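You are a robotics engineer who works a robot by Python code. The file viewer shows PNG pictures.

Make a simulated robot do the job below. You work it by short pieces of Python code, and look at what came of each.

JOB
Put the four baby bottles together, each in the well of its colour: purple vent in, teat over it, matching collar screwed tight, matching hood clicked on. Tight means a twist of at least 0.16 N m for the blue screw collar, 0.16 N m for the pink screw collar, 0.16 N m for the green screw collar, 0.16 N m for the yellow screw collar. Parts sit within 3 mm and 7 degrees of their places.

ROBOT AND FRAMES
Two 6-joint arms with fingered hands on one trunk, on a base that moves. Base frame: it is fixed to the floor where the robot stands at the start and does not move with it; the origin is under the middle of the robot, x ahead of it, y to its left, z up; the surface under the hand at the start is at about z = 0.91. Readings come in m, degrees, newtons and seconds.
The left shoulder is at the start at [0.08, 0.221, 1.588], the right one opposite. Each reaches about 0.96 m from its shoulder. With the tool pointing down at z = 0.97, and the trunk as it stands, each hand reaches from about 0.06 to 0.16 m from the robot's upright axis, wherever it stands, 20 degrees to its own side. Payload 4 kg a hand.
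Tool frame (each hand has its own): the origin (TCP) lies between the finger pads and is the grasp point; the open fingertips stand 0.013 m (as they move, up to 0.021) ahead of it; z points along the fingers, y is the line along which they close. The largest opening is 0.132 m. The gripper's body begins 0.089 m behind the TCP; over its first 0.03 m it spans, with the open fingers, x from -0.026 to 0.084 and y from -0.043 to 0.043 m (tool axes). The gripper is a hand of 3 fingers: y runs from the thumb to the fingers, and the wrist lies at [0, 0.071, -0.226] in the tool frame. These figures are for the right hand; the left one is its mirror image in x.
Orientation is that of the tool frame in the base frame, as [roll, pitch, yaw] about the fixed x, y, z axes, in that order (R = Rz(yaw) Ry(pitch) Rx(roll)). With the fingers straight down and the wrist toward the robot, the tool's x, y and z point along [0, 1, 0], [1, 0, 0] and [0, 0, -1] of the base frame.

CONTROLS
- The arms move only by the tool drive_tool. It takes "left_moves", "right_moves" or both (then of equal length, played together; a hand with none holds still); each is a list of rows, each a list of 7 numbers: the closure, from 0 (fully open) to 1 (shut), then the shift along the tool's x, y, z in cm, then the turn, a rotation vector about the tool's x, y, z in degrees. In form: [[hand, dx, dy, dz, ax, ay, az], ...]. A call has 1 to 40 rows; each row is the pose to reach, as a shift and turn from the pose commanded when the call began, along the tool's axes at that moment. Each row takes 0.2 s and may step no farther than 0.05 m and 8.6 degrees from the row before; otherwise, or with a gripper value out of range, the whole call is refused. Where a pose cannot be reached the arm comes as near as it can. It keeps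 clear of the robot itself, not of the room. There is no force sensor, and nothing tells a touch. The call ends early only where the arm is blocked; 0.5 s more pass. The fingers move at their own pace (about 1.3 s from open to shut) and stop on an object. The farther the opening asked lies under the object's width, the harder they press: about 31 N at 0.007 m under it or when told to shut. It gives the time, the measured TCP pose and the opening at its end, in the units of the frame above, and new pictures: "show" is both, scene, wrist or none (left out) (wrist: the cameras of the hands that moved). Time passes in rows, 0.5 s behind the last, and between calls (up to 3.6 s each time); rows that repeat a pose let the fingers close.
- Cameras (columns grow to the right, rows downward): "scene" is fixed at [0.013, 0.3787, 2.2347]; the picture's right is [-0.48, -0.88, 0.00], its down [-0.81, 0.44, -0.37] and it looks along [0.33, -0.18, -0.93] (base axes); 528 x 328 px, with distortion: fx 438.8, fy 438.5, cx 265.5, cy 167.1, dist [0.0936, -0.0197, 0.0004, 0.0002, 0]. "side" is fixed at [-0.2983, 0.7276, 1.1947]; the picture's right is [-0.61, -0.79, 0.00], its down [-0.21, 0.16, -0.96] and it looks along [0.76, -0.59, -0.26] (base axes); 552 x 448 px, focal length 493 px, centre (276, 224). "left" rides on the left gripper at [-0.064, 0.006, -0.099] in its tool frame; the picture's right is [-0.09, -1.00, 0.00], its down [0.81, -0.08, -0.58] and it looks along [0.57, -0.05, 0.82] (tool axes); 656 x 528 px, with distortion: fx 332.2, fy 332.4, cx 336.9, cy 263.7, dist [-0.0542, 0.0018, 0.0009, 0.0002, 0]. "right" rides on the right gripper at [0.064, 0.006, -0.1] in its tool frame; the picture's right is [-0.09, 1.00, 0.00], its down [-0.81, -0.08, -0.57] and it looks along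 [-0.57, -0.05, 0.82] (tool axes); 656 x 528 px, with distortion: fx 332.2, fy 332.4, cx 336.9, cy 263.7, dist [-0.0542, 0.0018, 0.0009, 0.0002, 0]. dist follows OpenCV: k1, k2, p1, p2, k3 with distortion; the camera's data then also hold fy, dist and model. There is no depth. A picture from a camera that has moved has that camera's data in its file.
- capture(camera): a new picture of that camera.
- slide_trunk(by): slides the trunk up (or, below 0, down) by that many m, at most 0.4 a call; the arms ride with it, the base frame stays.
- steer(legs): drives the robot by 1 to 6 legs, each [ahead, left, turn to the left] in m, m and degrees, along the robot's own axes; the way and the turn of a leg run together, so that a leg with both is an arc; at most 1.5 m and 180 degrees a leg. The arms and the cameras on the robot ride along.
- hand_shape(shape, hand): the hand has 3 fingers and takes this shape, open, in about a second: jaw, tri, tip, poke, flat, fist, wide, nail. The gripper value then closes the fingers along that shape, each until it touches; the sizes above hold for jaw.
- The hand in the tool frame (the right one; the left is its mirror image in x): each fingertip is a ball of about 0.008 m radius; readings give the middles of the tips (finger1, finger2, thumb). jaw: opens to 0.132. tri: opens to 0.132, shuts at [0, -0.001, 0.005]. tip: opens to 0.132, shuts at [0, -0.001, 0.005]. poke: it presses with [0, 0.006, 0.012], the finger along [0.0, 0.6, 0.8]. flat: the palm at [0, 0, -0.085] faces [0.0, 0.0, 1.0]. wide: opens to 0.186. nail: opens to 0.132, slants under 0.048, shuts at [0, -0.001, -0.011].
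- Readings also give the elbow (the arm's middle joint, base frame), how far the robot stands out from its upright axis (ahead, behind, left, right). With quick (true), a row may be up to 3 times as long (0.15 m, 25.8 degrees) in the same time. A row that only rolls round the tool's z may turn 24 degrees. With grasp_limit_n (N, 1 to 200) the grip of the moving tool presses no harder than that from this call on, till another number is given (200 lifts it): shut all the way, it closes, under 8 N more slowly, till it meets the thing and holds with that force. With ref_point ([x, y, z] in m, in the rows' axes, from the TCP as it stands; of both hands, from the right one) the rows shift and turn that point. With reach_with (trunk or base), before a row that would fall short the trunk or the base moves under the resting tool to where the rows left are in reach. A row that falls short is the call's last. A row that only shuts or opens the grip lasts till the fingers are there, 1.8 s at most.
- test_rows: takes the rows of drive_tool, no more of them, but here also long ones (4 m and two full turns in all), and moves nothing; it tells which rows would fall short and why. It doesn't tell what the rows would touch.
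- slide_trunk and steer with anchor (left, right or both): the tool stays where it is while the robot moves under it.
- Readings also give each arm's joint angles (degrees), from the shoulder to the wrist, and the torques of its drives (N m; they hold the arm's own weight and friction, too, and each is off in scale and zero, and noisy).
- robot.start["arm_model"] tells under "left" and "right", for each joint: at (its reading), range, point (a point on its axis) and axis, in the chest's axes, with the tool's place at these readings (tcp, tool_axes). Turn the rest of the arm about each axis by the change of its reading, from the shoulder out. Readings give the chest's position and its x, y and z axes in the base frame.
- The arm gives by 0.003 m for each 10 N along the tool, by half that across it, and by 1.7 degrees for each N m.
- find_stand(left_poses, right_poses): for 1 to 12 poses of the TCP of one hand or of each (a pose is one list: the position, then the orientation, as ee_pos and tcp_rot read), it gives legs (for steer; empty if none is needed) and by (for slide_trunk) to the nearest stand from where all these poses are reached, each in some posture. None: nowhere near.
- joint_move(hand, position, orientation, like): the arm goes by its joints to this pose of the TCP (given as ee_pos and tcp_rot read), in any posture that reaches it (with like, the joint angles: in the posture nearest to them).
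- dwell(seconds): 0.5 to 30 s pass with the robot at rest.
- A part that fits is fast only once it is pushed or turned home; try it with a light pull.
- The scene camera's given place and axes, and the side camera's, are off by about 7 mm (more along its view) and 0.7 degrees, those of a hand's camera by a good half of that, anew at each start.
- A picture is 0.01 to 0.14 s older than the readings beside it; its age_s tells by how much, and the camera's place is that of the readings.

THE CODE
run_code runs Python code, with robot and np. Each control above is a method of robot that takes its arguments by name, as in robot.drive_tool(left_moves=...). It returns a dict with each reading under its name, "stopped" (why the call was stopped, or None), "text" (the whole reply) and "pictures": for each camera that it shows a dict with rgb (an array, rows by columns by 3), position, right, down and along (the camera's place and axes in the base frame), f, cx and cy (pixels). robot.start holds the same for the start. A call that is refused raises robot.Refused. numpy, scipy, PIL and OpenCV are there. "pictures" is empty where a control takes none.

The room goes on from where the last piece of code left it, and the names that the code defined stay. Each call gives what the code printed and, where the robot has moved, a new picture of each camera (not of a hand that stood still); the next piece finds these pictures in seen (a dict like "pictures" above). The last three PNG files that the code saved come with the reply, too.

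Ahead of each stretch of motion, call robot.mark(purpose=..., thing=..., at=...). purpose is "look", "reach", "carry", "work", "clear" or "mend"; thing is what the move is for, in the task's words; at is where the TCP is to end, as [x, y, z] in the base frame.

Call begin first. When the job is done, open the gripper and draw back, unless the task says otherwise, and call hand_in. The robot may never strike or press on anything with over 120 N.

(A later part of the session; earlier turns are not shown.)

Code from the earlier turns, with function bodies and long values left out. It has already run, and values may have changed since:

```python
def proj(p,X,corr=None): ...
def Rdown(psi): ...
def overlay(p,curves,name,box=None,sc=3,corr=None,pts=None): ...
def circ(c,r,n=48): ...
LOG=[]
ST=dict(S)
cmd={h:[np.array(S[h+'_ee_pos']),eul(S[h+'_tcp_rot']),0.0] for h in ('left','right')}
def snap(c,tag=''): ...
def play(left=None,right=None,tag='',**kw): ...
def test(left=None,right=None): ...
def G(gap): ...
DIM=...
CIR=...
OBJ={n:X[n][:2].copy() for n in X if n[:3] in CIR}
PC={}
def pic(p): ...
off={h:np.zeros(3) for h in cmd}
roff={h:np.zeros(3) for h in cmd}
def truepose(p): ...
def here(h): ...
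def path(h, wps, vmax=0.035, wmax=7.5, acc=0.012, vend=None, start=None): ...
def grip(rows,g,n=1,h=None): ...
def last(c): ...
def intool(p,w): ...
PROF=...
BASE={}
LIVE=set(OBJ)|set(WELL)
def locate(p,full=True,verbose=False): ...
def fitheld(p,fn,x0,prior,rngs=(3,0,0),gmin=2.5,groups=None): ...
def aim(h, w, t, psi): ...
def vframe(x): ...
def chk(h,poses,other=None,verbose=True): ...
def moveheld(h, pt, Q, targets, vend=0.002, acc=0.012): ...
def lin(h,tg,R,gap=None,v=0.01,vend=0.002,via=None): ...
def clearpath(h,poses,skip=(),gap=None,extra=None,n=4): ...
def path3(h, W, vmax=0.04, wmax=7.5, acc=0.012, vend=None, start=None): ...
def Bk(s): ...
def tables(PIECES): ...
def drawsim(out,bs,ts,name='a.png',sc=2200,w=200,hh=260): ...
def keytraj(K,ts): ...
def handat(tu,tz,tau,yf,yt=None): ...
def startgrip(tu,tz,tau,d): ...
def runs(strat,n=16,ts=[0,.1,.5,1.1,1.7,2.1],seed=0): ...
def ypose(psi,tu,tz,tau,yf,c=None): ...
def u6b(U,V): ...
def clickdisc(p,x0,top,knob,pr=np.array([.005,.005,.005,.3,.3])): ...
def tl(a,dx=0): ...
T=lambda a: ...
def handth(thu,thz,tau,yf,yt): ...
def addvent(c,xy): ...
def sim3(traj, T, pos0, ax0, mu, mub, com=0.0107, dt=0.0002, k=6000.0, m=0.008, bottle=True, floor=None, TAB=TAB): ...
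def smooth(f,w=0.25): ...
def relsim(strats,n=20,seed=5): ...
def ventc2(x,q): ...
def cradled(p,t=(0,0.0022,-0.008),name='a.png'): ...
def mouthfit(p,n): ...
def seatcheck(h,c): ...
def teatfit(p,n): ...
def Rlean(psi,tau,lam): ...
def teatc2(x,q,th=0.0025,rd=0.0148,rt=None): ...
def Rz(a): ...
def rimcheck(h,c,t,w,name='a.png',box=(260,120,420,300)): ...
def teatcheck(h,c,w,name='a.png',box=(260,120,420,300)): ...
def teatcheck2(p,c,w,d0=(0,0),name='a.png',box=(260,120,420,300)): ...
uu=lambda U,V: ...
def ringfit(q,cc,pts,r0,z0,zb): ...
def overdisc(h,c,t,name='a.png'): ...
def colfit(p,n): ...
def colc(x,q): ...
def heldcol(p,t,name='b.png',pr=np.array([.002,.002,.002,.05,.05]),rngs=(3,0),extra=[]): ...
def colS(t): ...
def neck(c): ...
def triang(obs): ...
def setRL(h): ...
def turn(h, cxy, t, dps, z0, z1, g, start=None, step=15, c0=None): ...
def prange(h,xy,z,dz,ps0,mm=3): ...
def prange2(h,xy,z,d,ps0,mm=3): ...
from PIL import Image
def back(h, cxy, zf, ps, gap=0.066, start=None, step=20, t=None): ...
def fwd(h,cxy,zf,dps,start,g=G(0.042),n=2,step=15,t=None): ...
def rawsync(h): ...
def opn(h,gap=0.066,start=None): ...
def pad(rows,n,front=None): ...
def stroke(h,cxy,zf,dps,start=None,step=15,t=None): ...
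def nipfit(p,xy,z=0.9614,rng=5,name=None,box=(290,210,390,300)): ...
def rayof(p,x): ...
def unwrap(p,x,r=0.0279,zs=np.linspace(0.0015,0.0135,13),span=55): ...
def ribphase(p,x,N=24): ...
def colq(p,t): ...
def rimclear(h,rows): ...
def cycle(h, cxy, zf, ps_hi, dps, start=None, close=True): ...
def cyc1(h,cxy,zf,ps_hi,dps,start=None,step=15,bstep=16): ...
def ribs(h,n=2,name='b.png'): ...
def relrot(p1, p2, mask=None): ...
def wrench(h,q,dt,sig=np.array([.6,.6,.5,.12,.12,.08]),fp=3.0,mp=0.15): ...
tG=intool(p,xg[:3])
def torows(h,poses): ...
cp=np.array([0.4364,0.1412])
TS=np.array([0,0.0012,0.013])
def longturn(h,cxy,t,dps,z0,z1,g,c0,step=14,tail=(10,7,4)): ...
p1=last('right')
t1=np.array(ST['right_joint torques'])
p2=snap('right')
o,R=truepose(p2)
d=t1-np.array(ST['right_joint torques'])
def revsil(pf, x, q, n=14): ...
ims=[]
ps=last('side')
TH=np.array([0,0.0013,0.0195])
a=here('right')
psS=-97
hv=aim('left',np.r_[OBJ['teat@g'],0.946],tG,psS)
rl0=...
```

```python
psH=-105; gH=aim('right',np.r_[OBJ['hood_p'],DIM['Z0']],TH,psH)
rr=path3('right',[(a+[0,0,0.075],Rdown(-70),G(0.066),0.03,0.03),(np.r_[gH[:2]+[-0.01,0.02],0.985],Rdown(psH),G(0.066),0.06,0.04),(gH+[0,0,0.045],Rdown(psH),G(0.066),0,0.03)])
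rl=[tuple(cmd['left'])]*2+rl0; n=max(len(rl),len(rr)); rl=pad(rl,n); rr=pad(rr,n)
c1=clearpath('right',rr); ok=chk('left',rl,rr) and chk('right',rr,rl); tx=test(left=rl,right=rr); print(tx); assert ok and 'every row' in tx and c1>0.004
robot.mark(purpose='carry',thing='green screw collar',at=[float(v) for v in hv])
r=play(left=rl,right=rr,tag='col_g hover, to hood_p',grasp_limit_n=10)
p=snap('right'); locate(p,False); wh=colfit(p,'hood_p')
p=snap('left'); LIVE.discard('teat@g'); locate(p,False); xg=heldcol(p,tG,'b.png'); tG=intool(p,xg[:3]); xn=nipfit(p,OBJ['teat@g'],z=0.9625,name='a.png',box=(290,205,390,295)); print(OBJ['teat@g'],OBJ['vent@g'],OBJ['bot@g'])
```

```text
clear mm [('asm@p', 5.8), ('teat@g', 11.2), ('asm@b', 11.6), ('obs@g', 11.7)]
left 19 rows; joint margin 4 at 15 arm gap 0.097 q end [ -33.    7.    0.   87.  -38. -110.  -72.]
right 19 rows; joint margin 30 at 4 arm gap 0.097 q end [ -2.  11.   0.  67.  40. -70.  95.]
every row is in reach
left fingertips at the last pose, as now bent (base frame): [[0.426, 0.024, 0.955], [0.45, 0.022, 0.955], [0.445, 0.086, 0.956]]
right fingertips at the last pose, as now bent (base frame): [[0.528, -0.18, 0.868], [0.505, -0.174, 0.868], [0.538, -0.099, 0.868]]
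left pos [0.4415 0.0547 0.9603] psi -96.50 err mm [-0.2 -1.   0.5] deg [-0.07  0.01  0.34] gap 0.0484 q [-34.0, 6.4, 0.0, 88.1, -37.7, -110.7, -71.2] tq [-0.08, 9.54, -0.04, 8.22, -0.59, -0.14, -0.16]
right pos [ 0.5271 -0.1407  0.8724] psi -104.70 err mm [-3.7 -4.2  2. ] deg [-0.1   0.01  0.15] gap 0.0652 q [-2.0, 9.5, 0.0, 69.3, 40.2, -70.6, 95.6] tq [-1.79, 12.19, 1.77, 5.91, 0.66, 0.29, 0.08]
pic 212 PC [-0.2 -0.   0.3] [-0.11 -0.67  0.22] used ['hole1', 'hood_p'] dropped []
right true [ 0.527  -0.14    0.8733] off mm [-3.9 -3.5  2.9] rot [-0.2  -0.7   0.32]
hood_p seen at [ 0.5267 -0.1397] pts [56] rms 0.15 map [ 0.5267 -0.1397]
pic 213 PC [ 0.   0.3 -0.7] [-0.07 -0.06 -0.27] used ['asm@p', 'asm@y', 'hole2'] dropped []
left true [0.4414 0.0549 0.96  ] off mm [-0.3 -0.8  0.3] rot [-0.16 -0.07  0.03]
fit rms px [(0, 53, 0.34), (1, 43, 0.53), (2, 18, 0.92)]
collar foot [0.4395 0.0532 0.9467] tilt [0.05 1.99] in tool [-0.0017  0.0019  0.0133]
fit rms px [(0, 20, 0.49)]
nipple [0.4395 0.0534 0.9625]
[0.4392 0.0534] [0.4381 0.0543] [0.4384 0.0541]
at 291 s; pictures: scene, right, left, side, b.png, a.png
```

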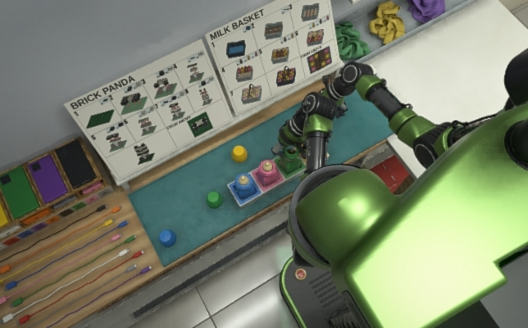

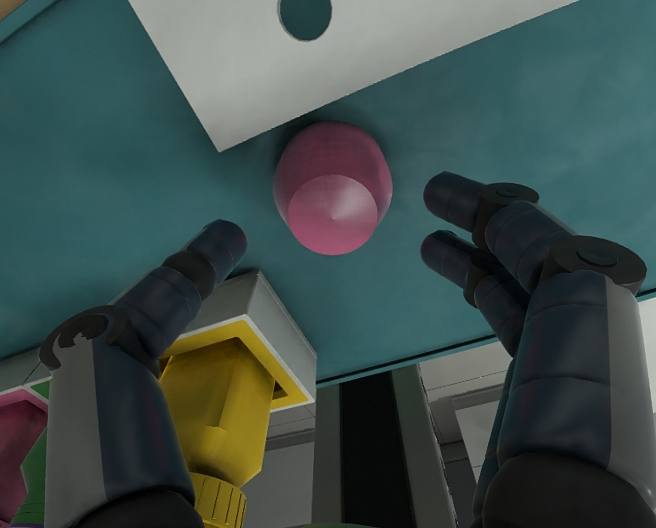

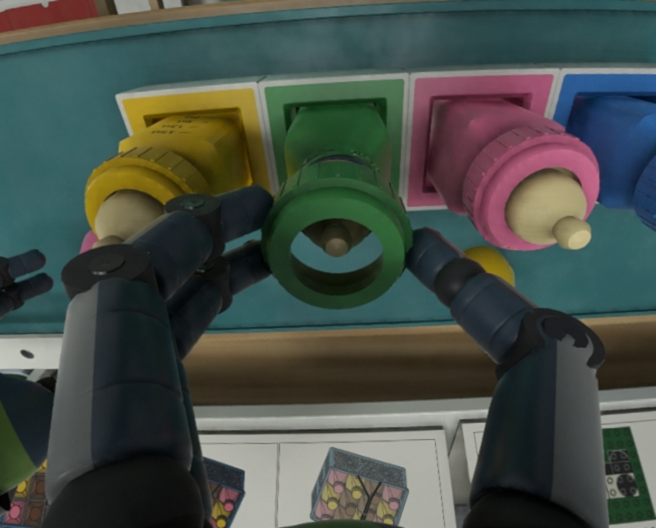

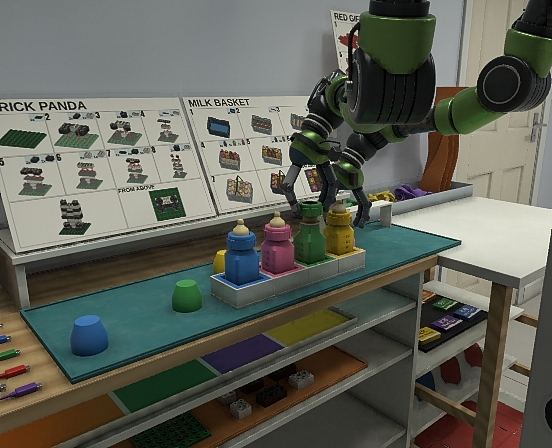

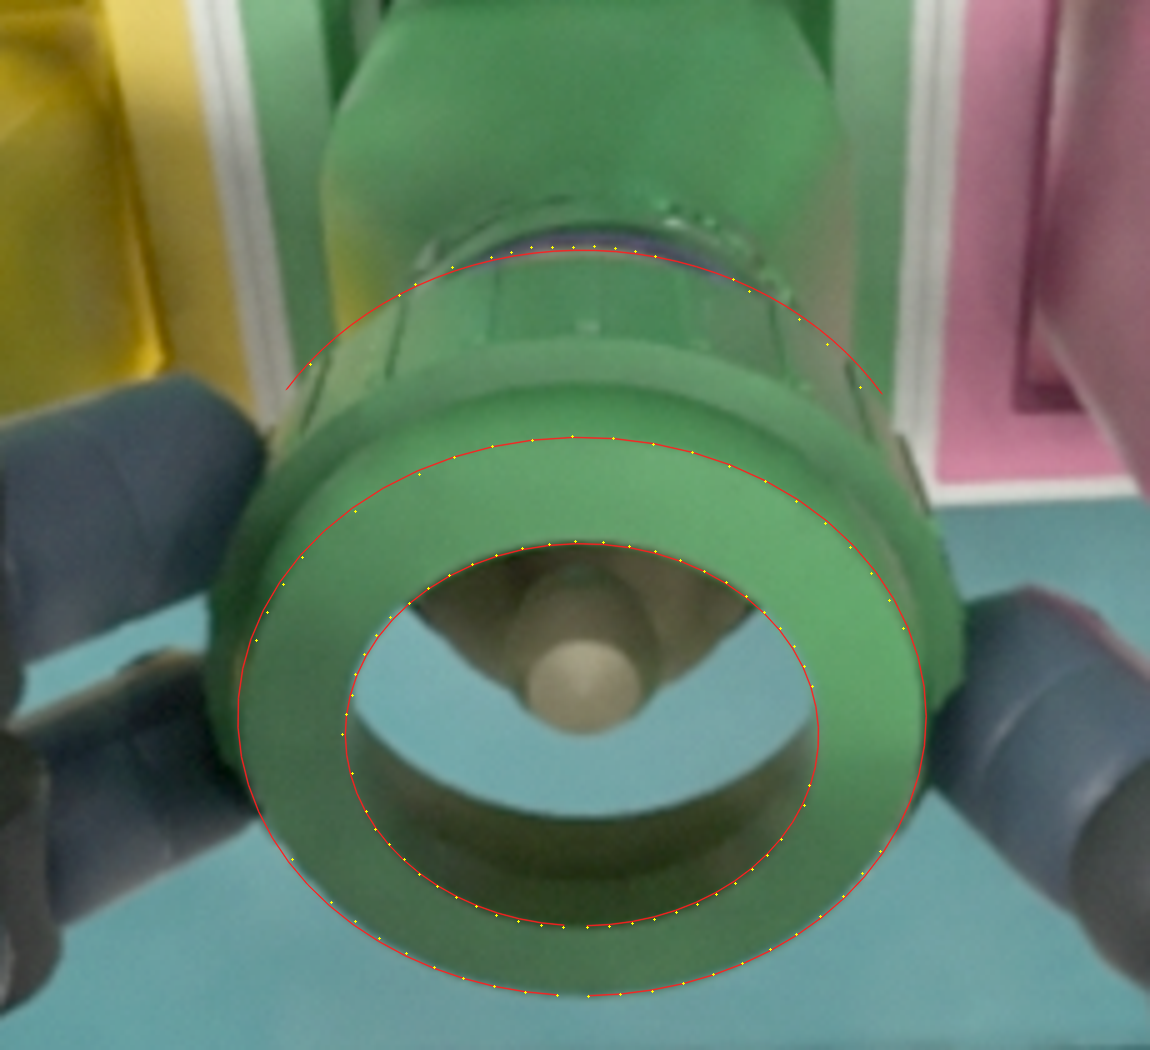

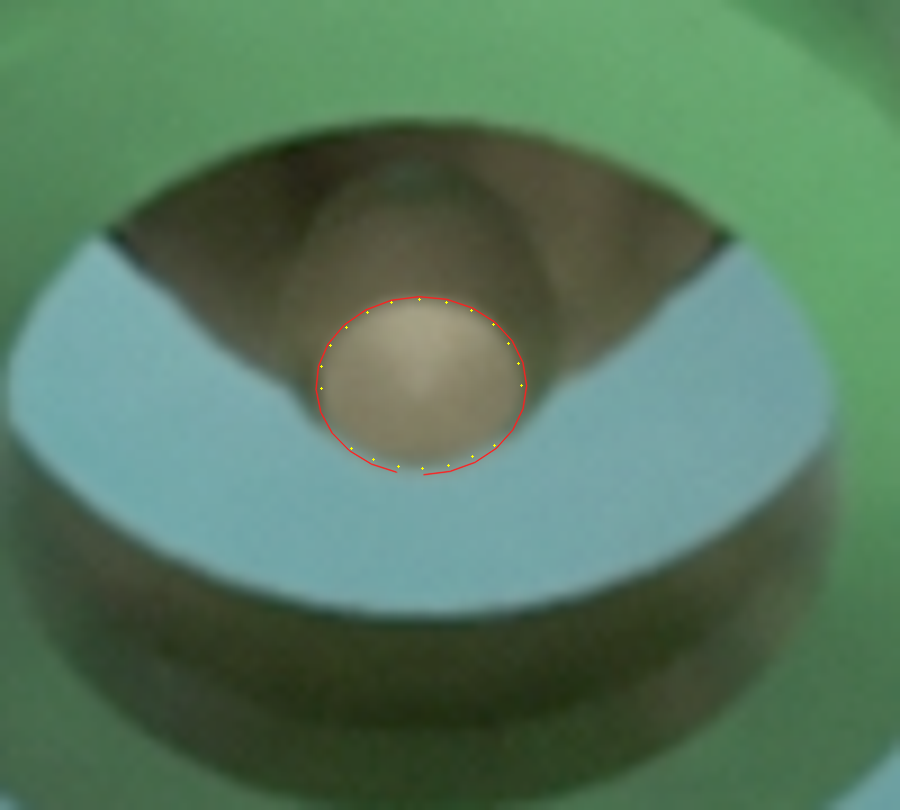

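```python
p=last('right'); PC[p['id']]=np.zeros(6); rawsync('right'); roff['right']=np.radians([0.0,0.0,0.1]); wh=colfit(p,'hood_p')
gH=aim('right',np.r_[wh[:2],DIM['Z0']],TH,psH); print(gH-here('right'))
tG=np.array([-0.0008,0.0017,0.0142]); pt=here('left')+Rdown(-96.7)@tG; print(pt); cT=np.array([0.4391,0.0536])
rl=moveheld('left',pt,Rz(8),[(np.r_[cT,0.934],0.003),(np.r_[cT,0.9250],0.0018)],vend=0.001)
rr=lin('right',gH,Rdown(psH),v=0.007,via=0.4); rr+=[rr[-1]]
n=max(len(rl),len(rr)); print(len(rl),len(rr)); rr=grip(pad(rr,n),G(0.043)); rl=pad(rl,n+1)
ok=chk('left',rl,rr) and chk('right',rr,rl); tx=test(left=rl,right=rr); assert ok and 'every row' in tx and np.linalg.norm((gH-here('right'))[:2])<0.004
robot.mark(purpose='carry',thing='green screw collar',at=[float(v) for v in rl[-1][0]+off['left']])
r=play(left=rl,right=rr,tag='col_g down, grip hood_p')
def hoodc(x,q):
    R=vframe(x); T=lambda a:np.array(a)@R.T+x[:3]; c=R.T@(q['position']-x[:3]); a0=np.arctan2(c[1],c[0])
    arc=lambda r,z,w,N=36:T(np.c_[r*np.cos(a0+np.linspace(-w,w,N)),r*np.sin(a0+np.linspace(-w,w,N)),np.full(N,z)])
    return [T(circ([0,0,DIM['hh']],DIM['hr'],60)[:-1]),arc(0.028,0,0.85)]
def heldhood(p,t,name='b.png',pr=np.array([.002,.002,.002,.05,.05]),rngs=(5,0),extra=[]):
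    o,R=truepose(p); x,cs,E=fitheld(p,hoodc,np.r_[o+R@t,0,0],pr,rngs=rngs,groups=[[0],[1]],gmin=2); print('hood foot',x[:3],'tilt',np.round(np.degrees(x[3:5]),2),'in tool',intool(p,x[:3]))
    q=pic(p); q=dict(q,rgb=np.clip((q['rgb']/255.)**0.7*320,0,255).astype(np.uint8))
    if name: overlay(q,cs+extra,name,(220,105,450,345),4.5,None,E)
    return x
p=snap('right'); LIVE.discard('hood_p'); rawsync('right'); xh=heldhood(p,TH,'a.png'); tH=intool(p,xh[:3])
p=snap('left'); locate(p,False); xg=heldcol(p,tG,'b.png'); xn=nipfit(p,cT,z=0.9625)
```

```text
right raw [ 0.5272 -0.1399  0.8729] off [-3.7 -3.5  2.5]
hood_p seen at [ 0.5268 -0.1397] pts [56] rms 0.13 map [ 0.5267 -0.1397]
[-0.      0.0015 -0.0445]
[0.4405 0.0533 0.9458]
18 8
left 19 rows; joint margin 2 at 12 arm gap 0.098 q end [ -33.    8.    0.   82.  -35. -111.  -63.]
right 19 rows; joint margin 46 at 0 arm gap 0.098 q end [ -3.  15.   0.  54.  44. -62.  89.]
left pos [0.441  0.0552 0.9387] psi -88.60 err mm [ 0.9 -0.9 -0.2] deg [0.13 0.11 0.24] gap 0.0484 q [-33.3, 7.8, 0.0, 82.6, -34.8, -111.9, -62.4] tq [-0.27, 9.66, 0.15, 8.35, -0.54, -0.22, -0.16]
right pos [ 0.5266 -0.1371  0.8273] psi -105.20 err mm [-4.2 -2.1  1.4] deg [-0.   0.  -0.1] gap 0.0491 q [-2.2, 12.7, 0.0, 56.8, 43.3, -63.2, 89.4] tq [-1.01, 12.92, 1.59, 6.45, 0.6, 0.15, 0.13]
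right raw [ 0.5265 -0.1369  0.8274] off [-4.3 -1.9  1.5]
fit rms px [(0, 55, 0.19), (1, 18, 0.27)]
hood foot [ 0.5265 -0.1382  0.8088] tilt [ 0.74 -0.24] in tool [0.0003 0.0012 0.0186]
pic 215 PC [-0.3  0.1 -0.8] [-0.12  0.02 -0.28] used ['asm@p', 'asm@y'] dropped []
left true [0.44   0.0555 0.938 ] off mm [-0.1 -0.5 -0.9] rot [-0.08  0.13  0.  ]
fit rms px [(0, 49, 0.28), (1, 38, 0.3), (2, 31, 0.33)]
collar foot [0.4391 0.0539 0.9238] tilt [0.44 1.4 ] in tool [-0.0009  0.0016  0.0142]
fit rms px [(0, 18, 0.44)]
nipple [0.4396 0.0532 0.9625]
at 296 s; pictures: scene, right, left, side, a.png, b.png
```

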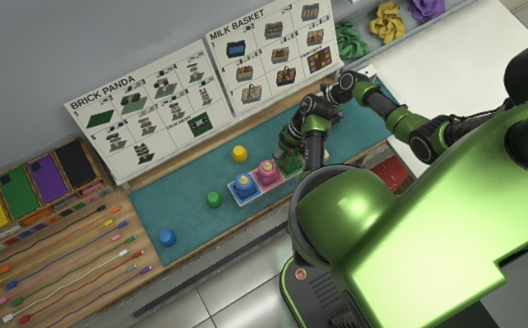

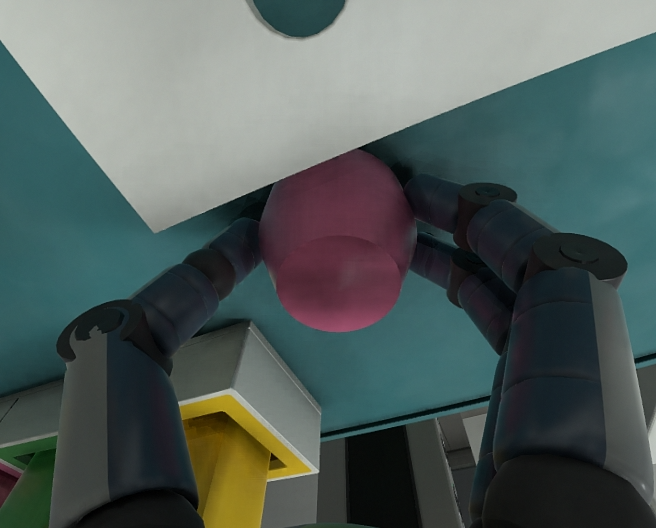

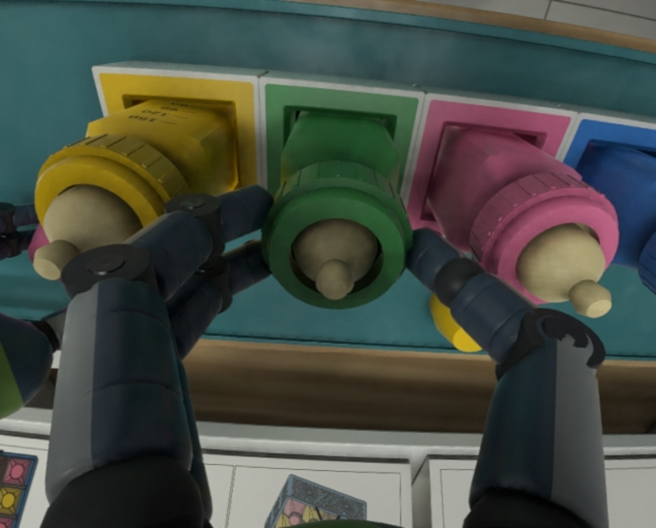

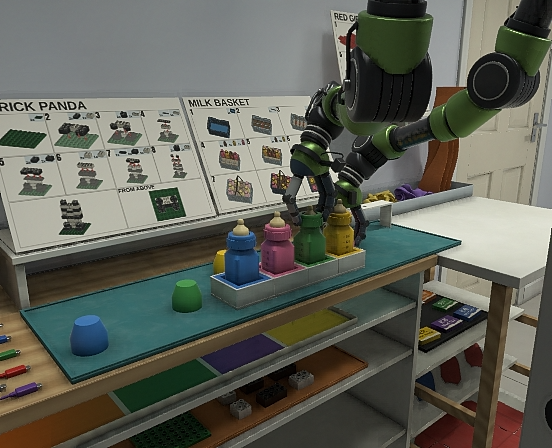

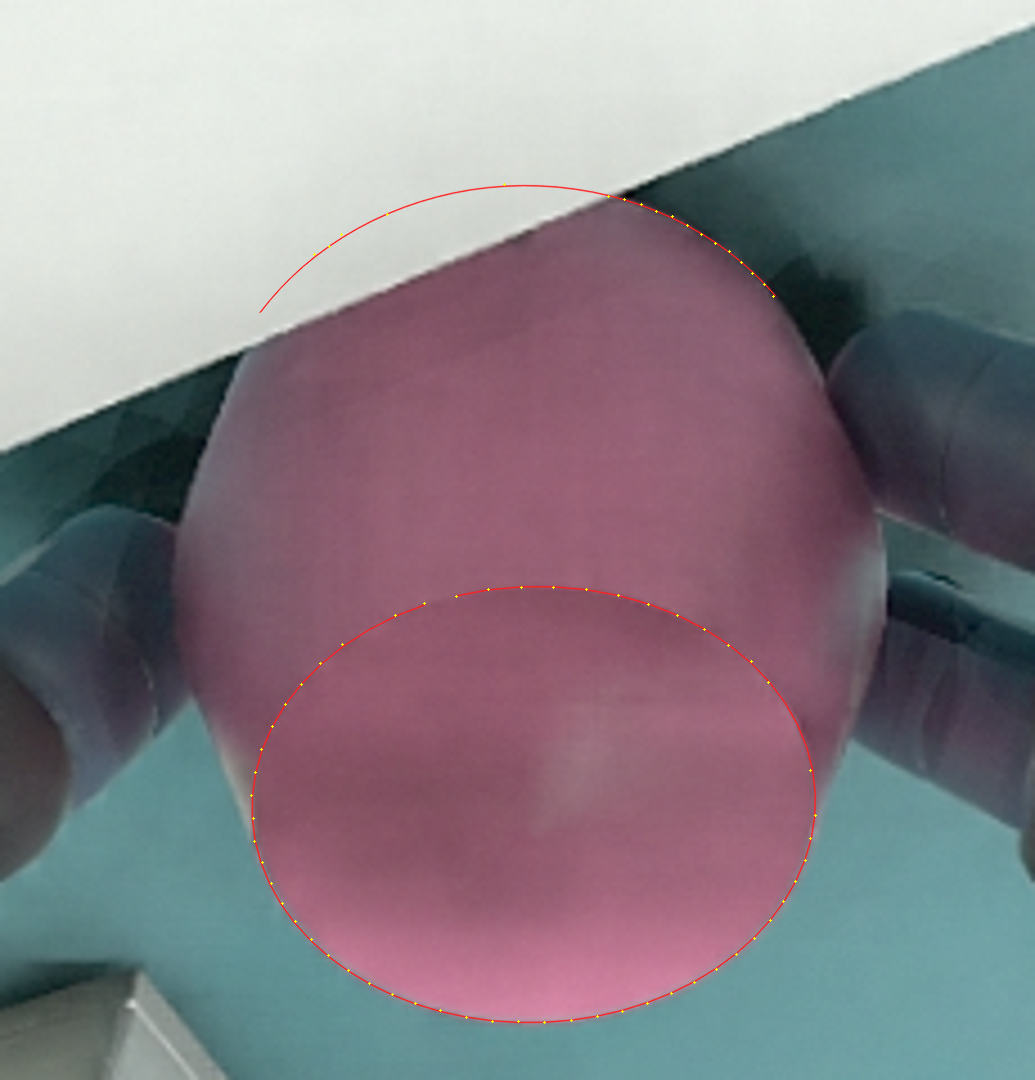

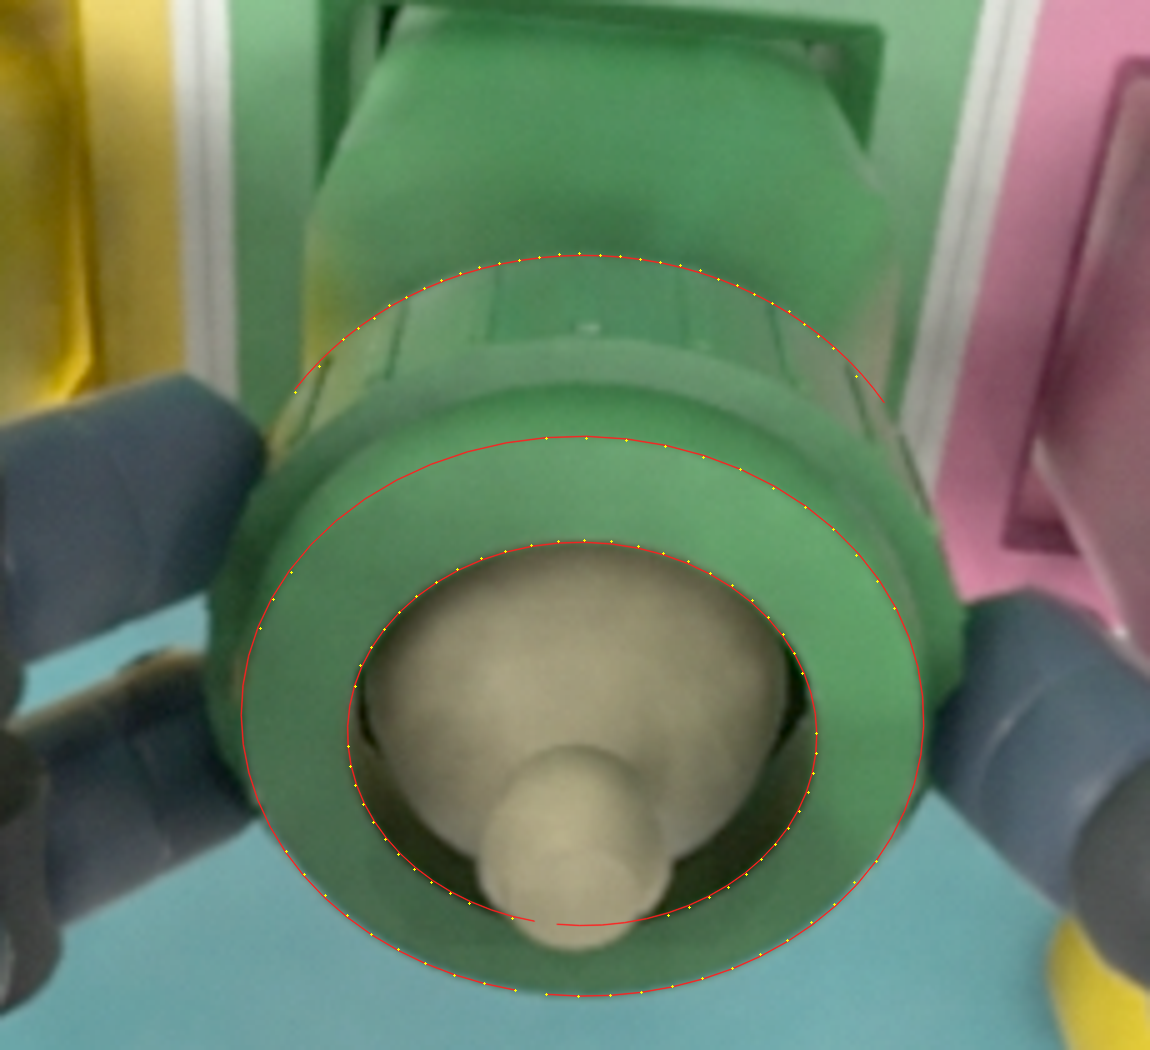

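```python
tG=np.array([-0.0009,0.0016,0.0142]); off['left']=np.array([0.0001,-0.0006,-0.0004]); pt=here('left')+Rdown(-88.7)@tG; print(pt); cg=np.array([0.4386,0.0541])
rl=moveheld('left',pt,np.eye(3),[(np.r_[cg,0.9232],0.001),(np.r_[cg,0.9185],0.0012)],vend=0.001)
robot.mark(purpose='carry',thing='green screw collar',at=[float(v) for v in rl[-1][0]+off['left']])
r=play(left=rl,tag='col_g on')
p=snap('left'); rawsync('left'); xg=heldcol(p,tG,'b.png'); xn=nipfit(p,cg,z=0.9625)
```

```text
[0.4394 0.0539 0.9243]
left pos [0.4383 0.0563 0.9336] psi -88.60 err mm [-1.1 -0.   0.5] deg [0.13 0.11 0.24] gap 0.0483 q [-33.4, 7.7, 0.0, 81.8, -34.6, -111.3, -61.8] tq [0.17, 9.45, 0.2, 7.2, -0.32, -0.04, -0.09]
left raw [0.4386 0.0558 0.9338] off [-0.8 -0.5  0.7]
fit rms px [(0, 40, 0.37), (1, 37, 0.33), (2, 30, 0.38)]
collar foot [0.4378 0.0542 0.9197] tilt [0.4  0.61] in tool [-0.0008  0.0016  0.0141]
fit rms px [(0, 17, 0.6)]
nipple [0.4401 0.0536 0.9625]
at 298 s; pictures: scene, left, side, b.png
```

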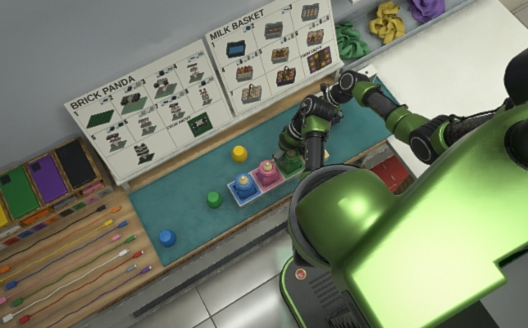

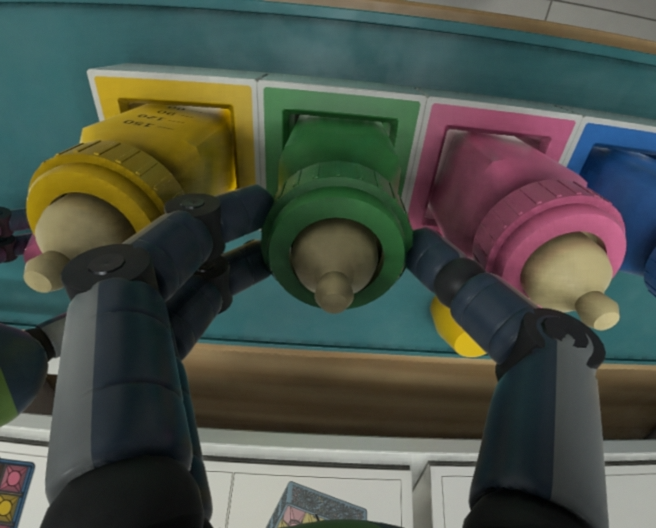

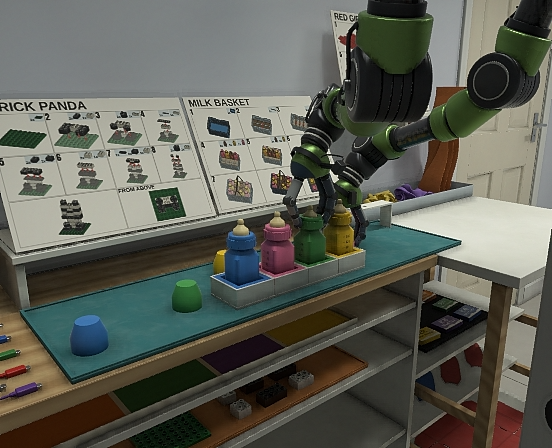

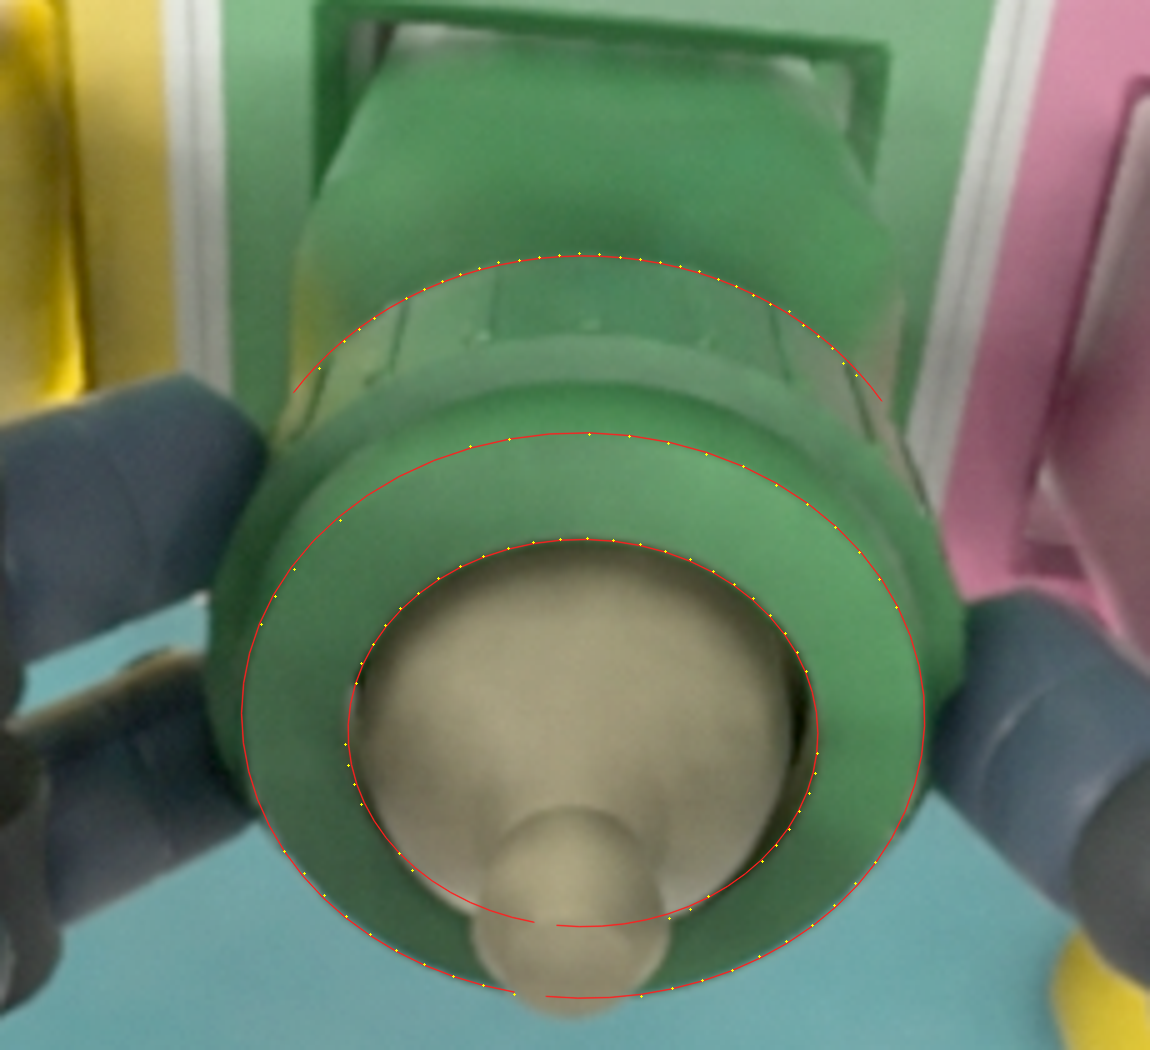

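```python
off['left']=np.array([-0.0005,-0.0005,0.0001]); cg=np.array([0.4384,0.0541]); w=here('left')+Rdown(-88.7)@tG; print(w); TS=np.array([0,0.0015,0.013])
rl=turn('left',cg,tG,-105.5,w[2]-0.0004,0.9174,G(0.042),c0=w[:2]); rl+=opn('left',start=rl[-1]); rl+=back('left',cg,0.9184,-88,start=rl[-1],step=16); rl=grip(rl,G(0.042))
c1=clearpath('left',rl,skip=('obs@g',),gap=0.066); ok=chk('left',rl); tx=test(left=rl); print(tx); assert ok and 'every row' in tx and c1>0.004
robot.mark(purpose='work',thing='green screw collar',at=[float(v) for v in rl[-1][0]+off['left']])
r=play(left=rl,tag='g stroke1')
p=snap('left'); rawsync('left'); xg=heldcol(p,TS,'b.png'); print(ribphase(p,xg)[:3])
```

```text
[0.438  0.0542 0.919 ]
clear mm [('asm@p', 5.9), ('asm@y', 7.4), ('obs@p', 13.0), ('obs@y', 15.1)]
left 19 rows; joint margin 4 at 17 arm gap 0.098 q end [ -33.    8.    0.   81.  -34. -111.  -62.]
every row is in reach
left fingertips at the last pose, as now bent (base frame): [[0.428, 0.022, 0.926], [0.452, 0.024, 0.926], [0.437, 0.087, 0.927]]
left pos [0.4392 0.0546 0.931 ] psi -87.90 err mm [ 0.4 -1.5 -0.3] deg [ 0.34 -0.18  0.1 ] gap 0.0487 q [-33.5, 7.8, 0.0, 81.4, -34.5, -111.3, -60.7] tq [-0.08, 9.47, 0.36, 8.65, -0.64, -0.3, -0.19]
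left raw [0.4386 0.0547 0.9316] off [-0.2 -1.4  0.3]
fit rms px [(0, 33, 0.37), (1, 40, 0.37), (2, 27, 0.31)]
collar foot [0.4383 0.0528 0.9182] tilt [0.07 0.67] in tool [-0.0005  0.0019  0.0133]
(np.float64(4.179180666741389), np.float64(0.14473087726029268), np.float64(-87.89416396281318))
at 304 s; pictures: scene, side, b.png
```

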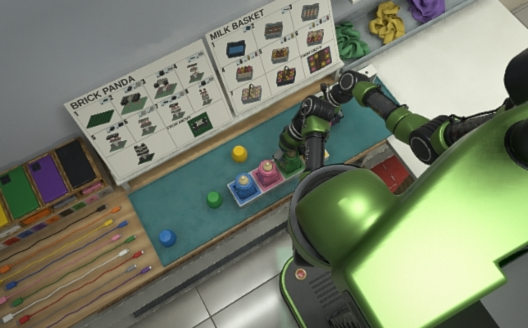

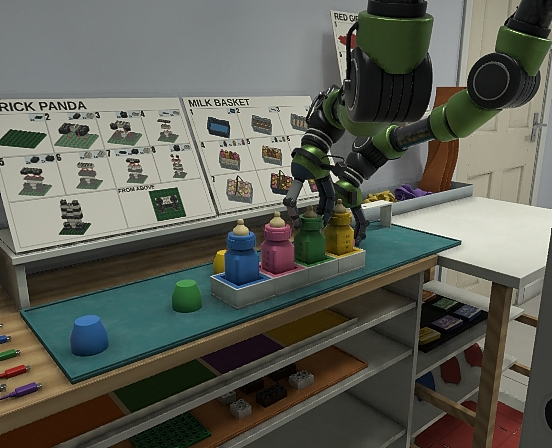

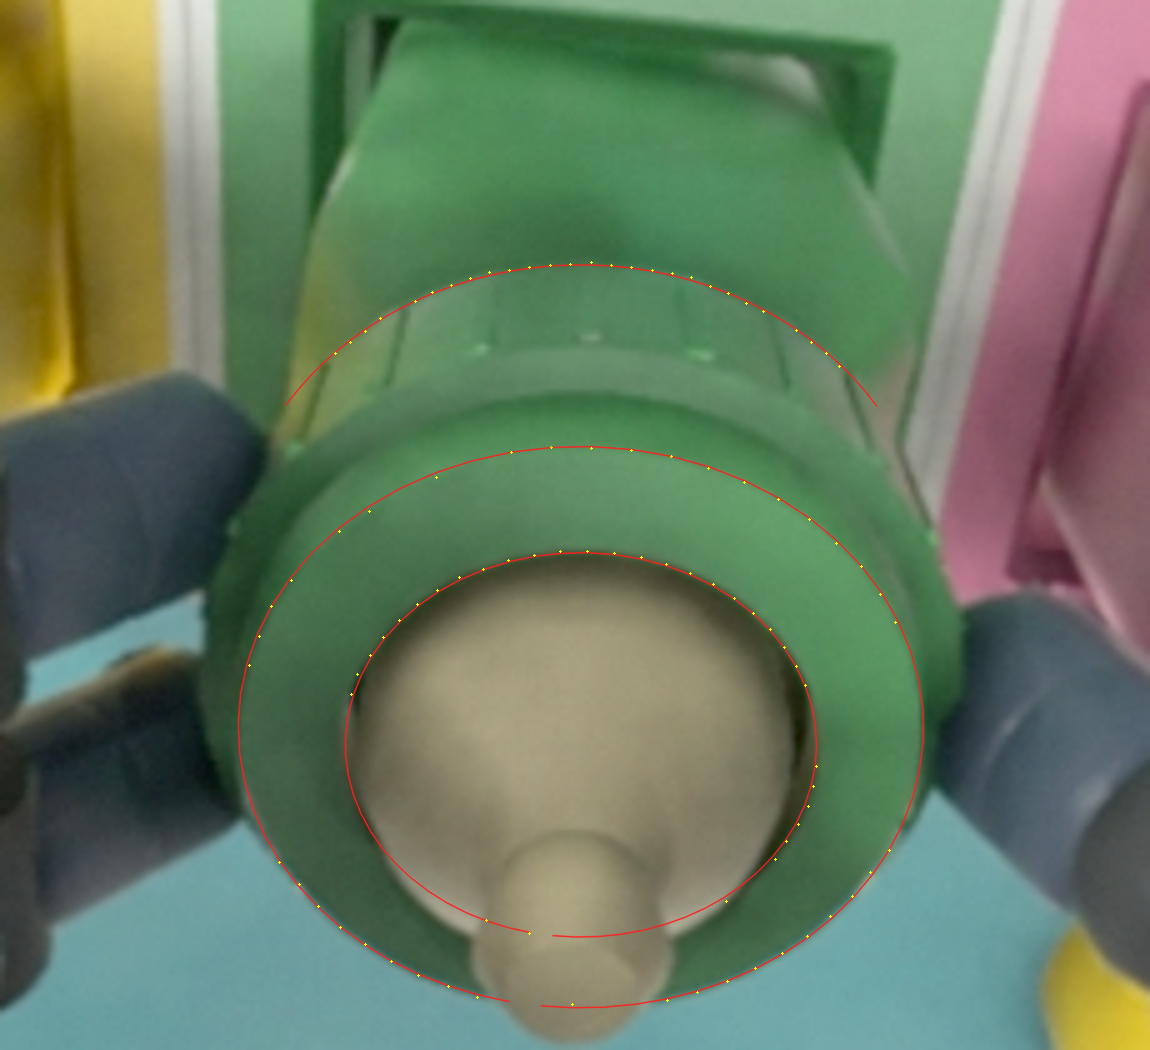

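```python
off['left']=np.array([-0.0003,-0.0009,0.0001]); cg=np.array([0.4385,0.0537]); zg=0.9183
rl=cyc1('left',cg,zg,-87.5,-107); rl+=cyc1('left',cg,zg-0.0011,-87.5,-107.5,start=rl[-1]); print(len(rl))
ok=chk('left',rl); tx=test(left=rl); print(tx); assert ok and 'every row' in tx
robot.mark(purpose='work',thing='green screw collar',at=[float(v) for v in rl[-1][0]+off['left']])
r=play(left=rl,tag='g stroke2,3')
p=snap('left'); rawsync('left'); xg=heldcol(p,TS,'b.png'); print(ribphase(p,xg)[:3])
```

```text
38
left 38 rows; joint margin 4 at 17 arm gap 0.099 q end [ -33.    8.    0.   80.  -34. -111.  -61.]
every row is in reach
left fingertips at the last pose, as now bent (base frame): [[0.428, 0.022, 0.924], [0.452, 0.023, 0.924], [0.437, 0.087, 0.925]]
left pos [0.4385 0.0551 0.9298] psi -87.30 err mm [-0.2 -1.   0.8] deg [-0.07 -0.09  0.2 ] gap 0.0475 q [-33.3, 7.8, 0.0, 81.2, -34.0, -111.2, -60.4] tq [0.13, 9.0, 0.49, 8.11, -0.68, -0.34, -0.18]
left raw [0.4384 0.0552 0.9297] off [-0.4 -0.9  0.8]
fit rms px [(0, 36, 0.49), (1, 40, 0.4), (2, 28, 0.29)]
collar foot [0.4387 0.0533 0.916 ] tilt [-0.38  0.44] in tool [0.0003 0.0019 0.0138]
(np.float64(1.7007873146452752), np.float64(0.14431526315640525), np.float64(-87.39225193814603))
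at 316 s; pictures: scene, side, b.png
```

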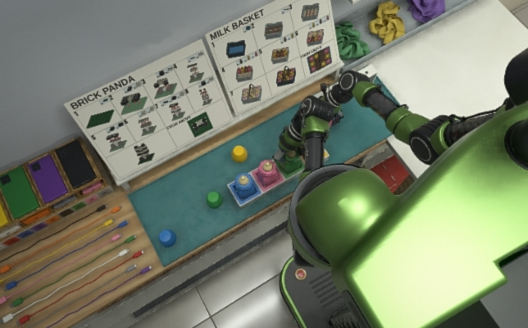

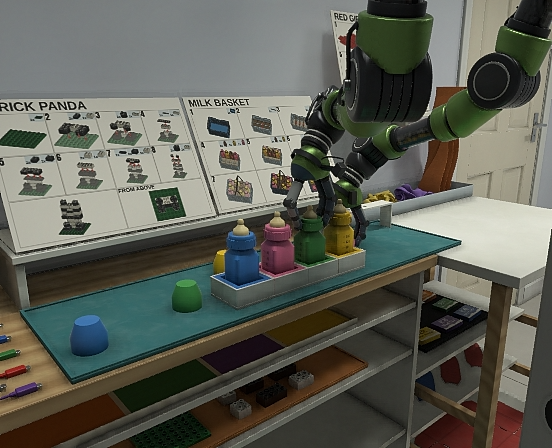

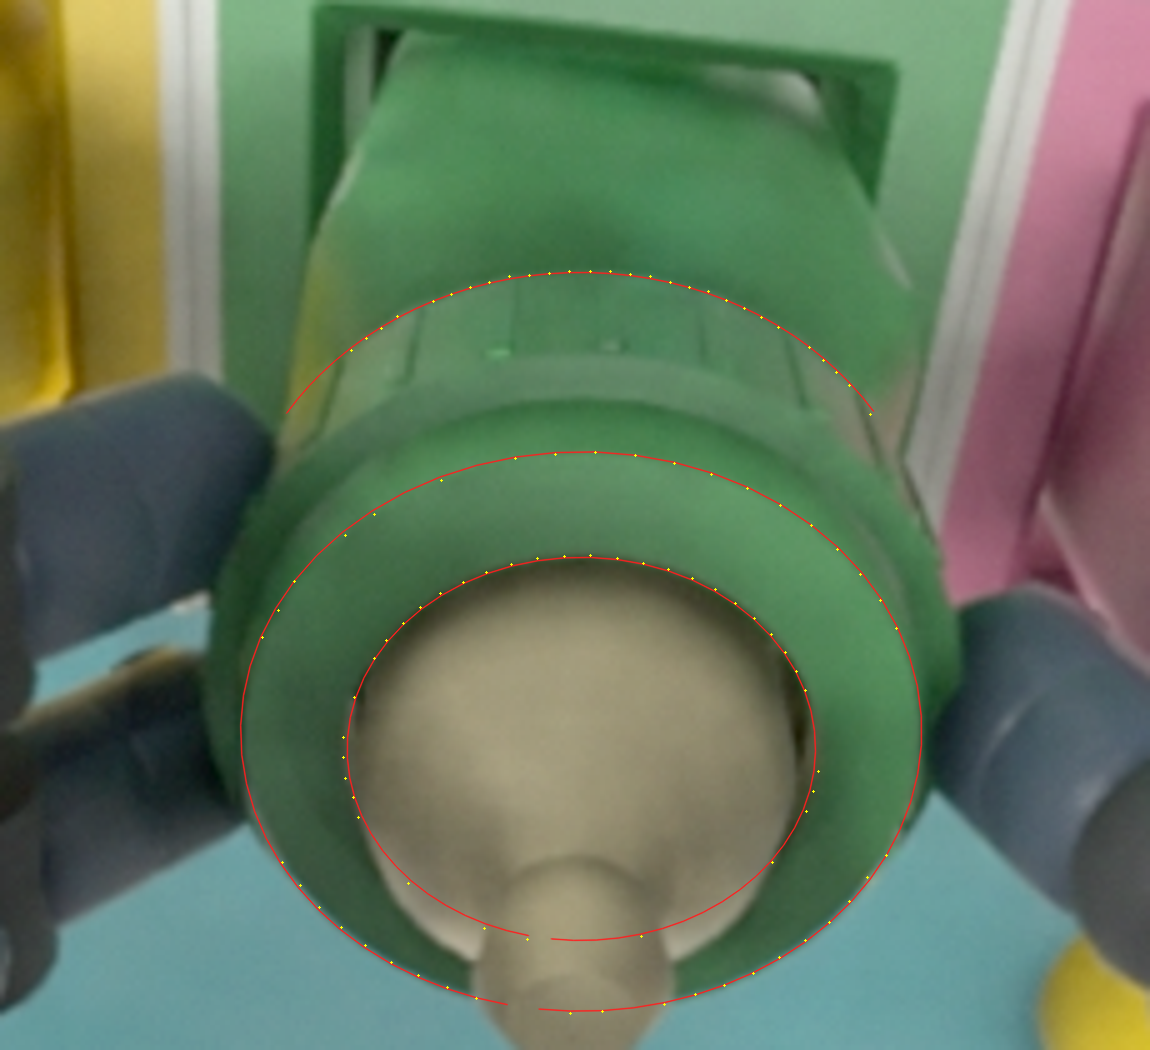

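```python
off['left']=np.array([-0.0003,-0.0009,0.0004]); zg=0.9160
rl=cyc1('left',cg,zg,-87.5,-107.5); rl+=stroke('left',cg,zg-0.0011,-107.5,start=rl[-1]); print(len(rl))
ok=chk('left',rl); tx=test(left=rl); print(tx); assert ok and 'every row' in tx
robot.mark(purpose='work',thing='green screw collar',at=[float(v) for v in rl[-1][0]+off['left']])
r=play(left=rl,tag='g stroke4,5')
p=snap('left'); rawsync('left'); xg=heldcol(p,TS,'a.png'); ribs('left',2)
```

```text
28
left 28 rows; joint margin 5 at 17 arm gap 0.098 q end [ -26.   -8.    0.   98.  -10.  -51. -165.]
every row is in reach
left fingertips at the last pose, as now bent (base frame): [[0.412, 0.073, 0.921], [0.405, 0.05, 0.921], [0.471, 0.045, 0.922]]
left pos [0.4408 0.0537 0.927 ] psi 165.30 err mm [ 0.6 -0.5  0.6] deg [ 0.05 -0.46  0.3 ] gap 0.0476 q [-27.4, -8.3, 0.0, 98.4, -10.7, -51.0, -163.6] tq [0.52, 5.47, -0.11, 9.05, -0.4, 0.57, -0.46]
left raw [0.4405 0.0532 0.9274] off [ 0.3 -1.1  1. ]
fit rms px [(0, 41, 0.38), (1, 34, 0.35), (2, 29, 0.3)]
collar foot [0.4391 0.0537 0.9149] tilt [ 0.38 -0.41] in tool [-0.0001  0.0016  0.0124]
218 phase 1.7 amp 0.14 psi -87.39
219 phase 2.3 amp 0.25 psi 165.32
at 324 s; pictures: scene, left, side, a.png, b.png
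```

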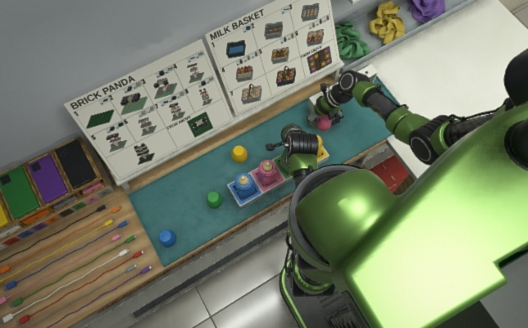

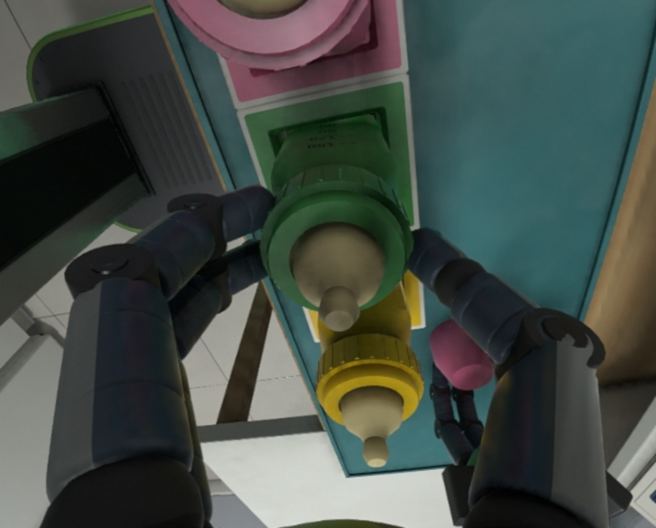

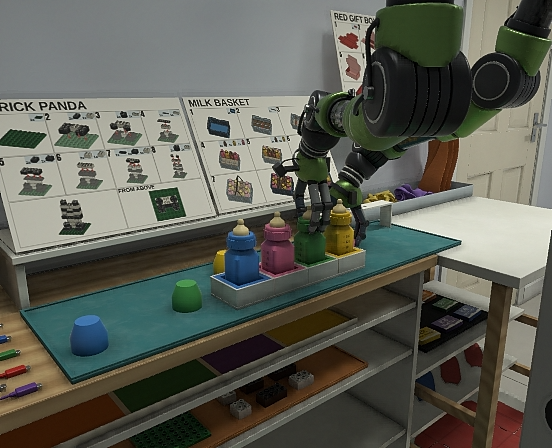

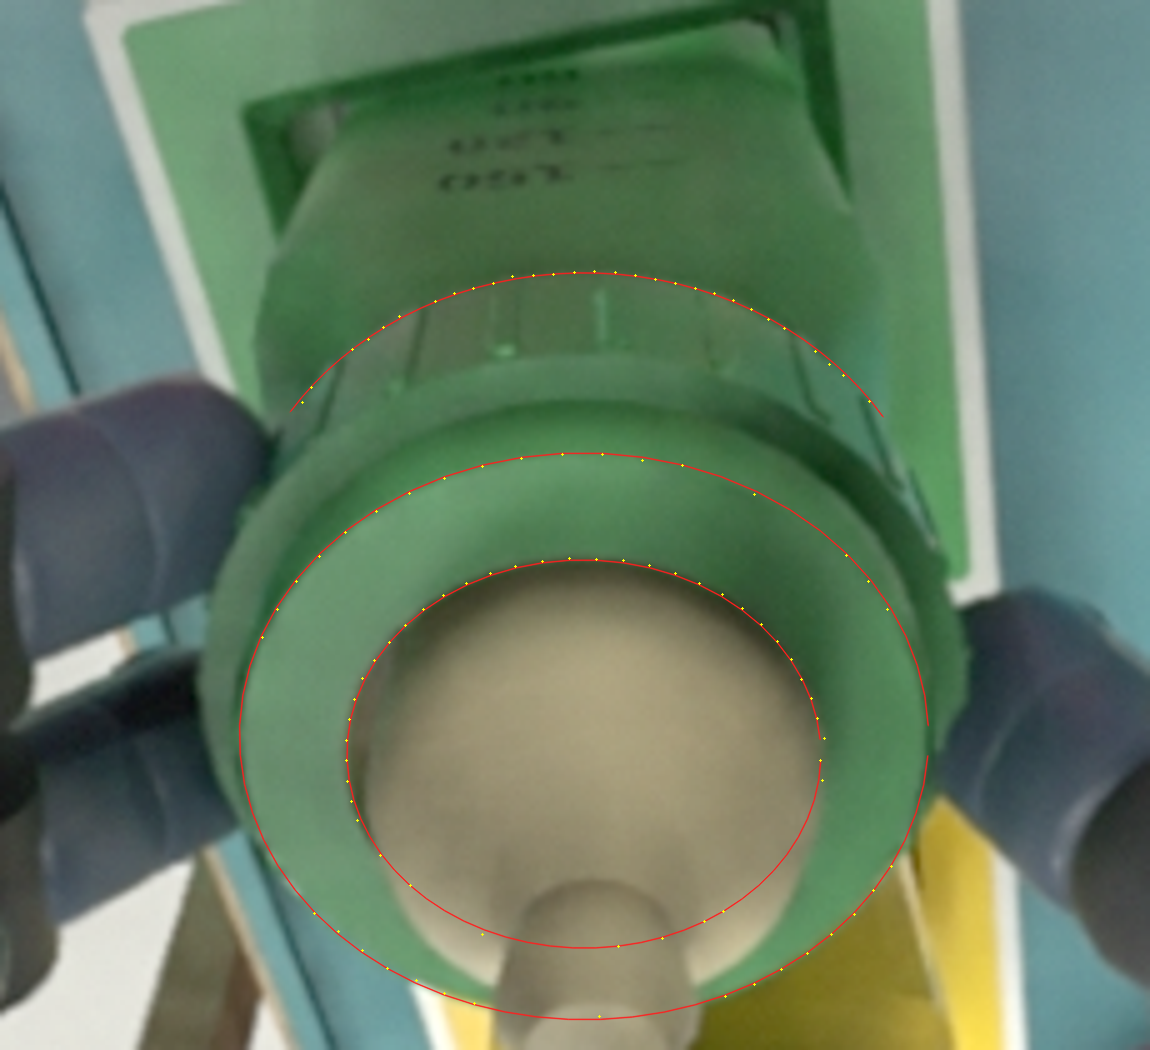

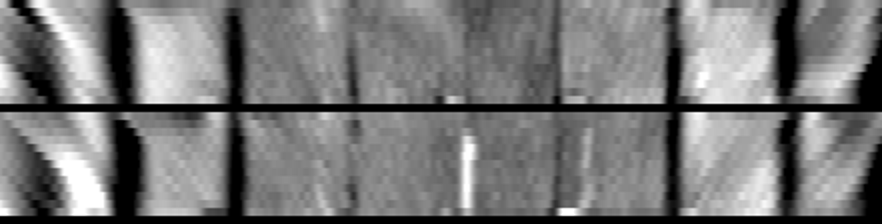

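```python
p1=last('left'); t1=np.array(ST['left_joint torques'])
r=play(left=opn('left'),tag='g open')
p2=snap('left'); rawsync('left'); xg=heldcol(p2,TS,'a.png'); ribs('left',3)
relrot(p1,p2); d=t1-np.array(ST['left_joint torques']); print(d); w_=wrench('left',ST['left_joint angles'],d)
```

```text
left pos [0.4409 0.0539 0.9275] psi 165.20 err mm [ 0.7 -0.3  1.1] deg [ 0.03 -0.15  0.2 ] gap 0.0653 q [-27.3, -8.3, 0.0, 98.4, -10.5, -51.1, -163.9] tq [-0.32, 4.83, 0.32, 8.68, -0.2, 0.52, -0.17]
left raw [0.4406 0.0541 0.9275] off [ 0.3 -0.1  1.1]
fit rms px [(0, 34, 0.42), (1, 35, 0.33), (2, 29, 0.26)]
collar foot [0.439  0.0542 0.9142] tilt [0.45 0.18] in tool [0.0003 0.0015 0.0132]
218 phase 1.7 amp 0.14 psi -87.39
219 phase 2.3 amp 0.25 psi 165.32
220 phase 3.0 amp 0.23 psi 165.19
image turn deg -0.08 n 31 147 shift [ 0.34 -0.56]
[ 0.84  0.64 -0.43  0.37 -0.2   0.05 -0.29]
F [0.5 1.1 1.2] M [-0.02  0.04 -0.25] Mz sd 0.13 exact [ 2.16  2.53  0.98 -0.38  0.45 -0.43]
at 325 s; pictures: scene, left, side, a.png, b.png
```

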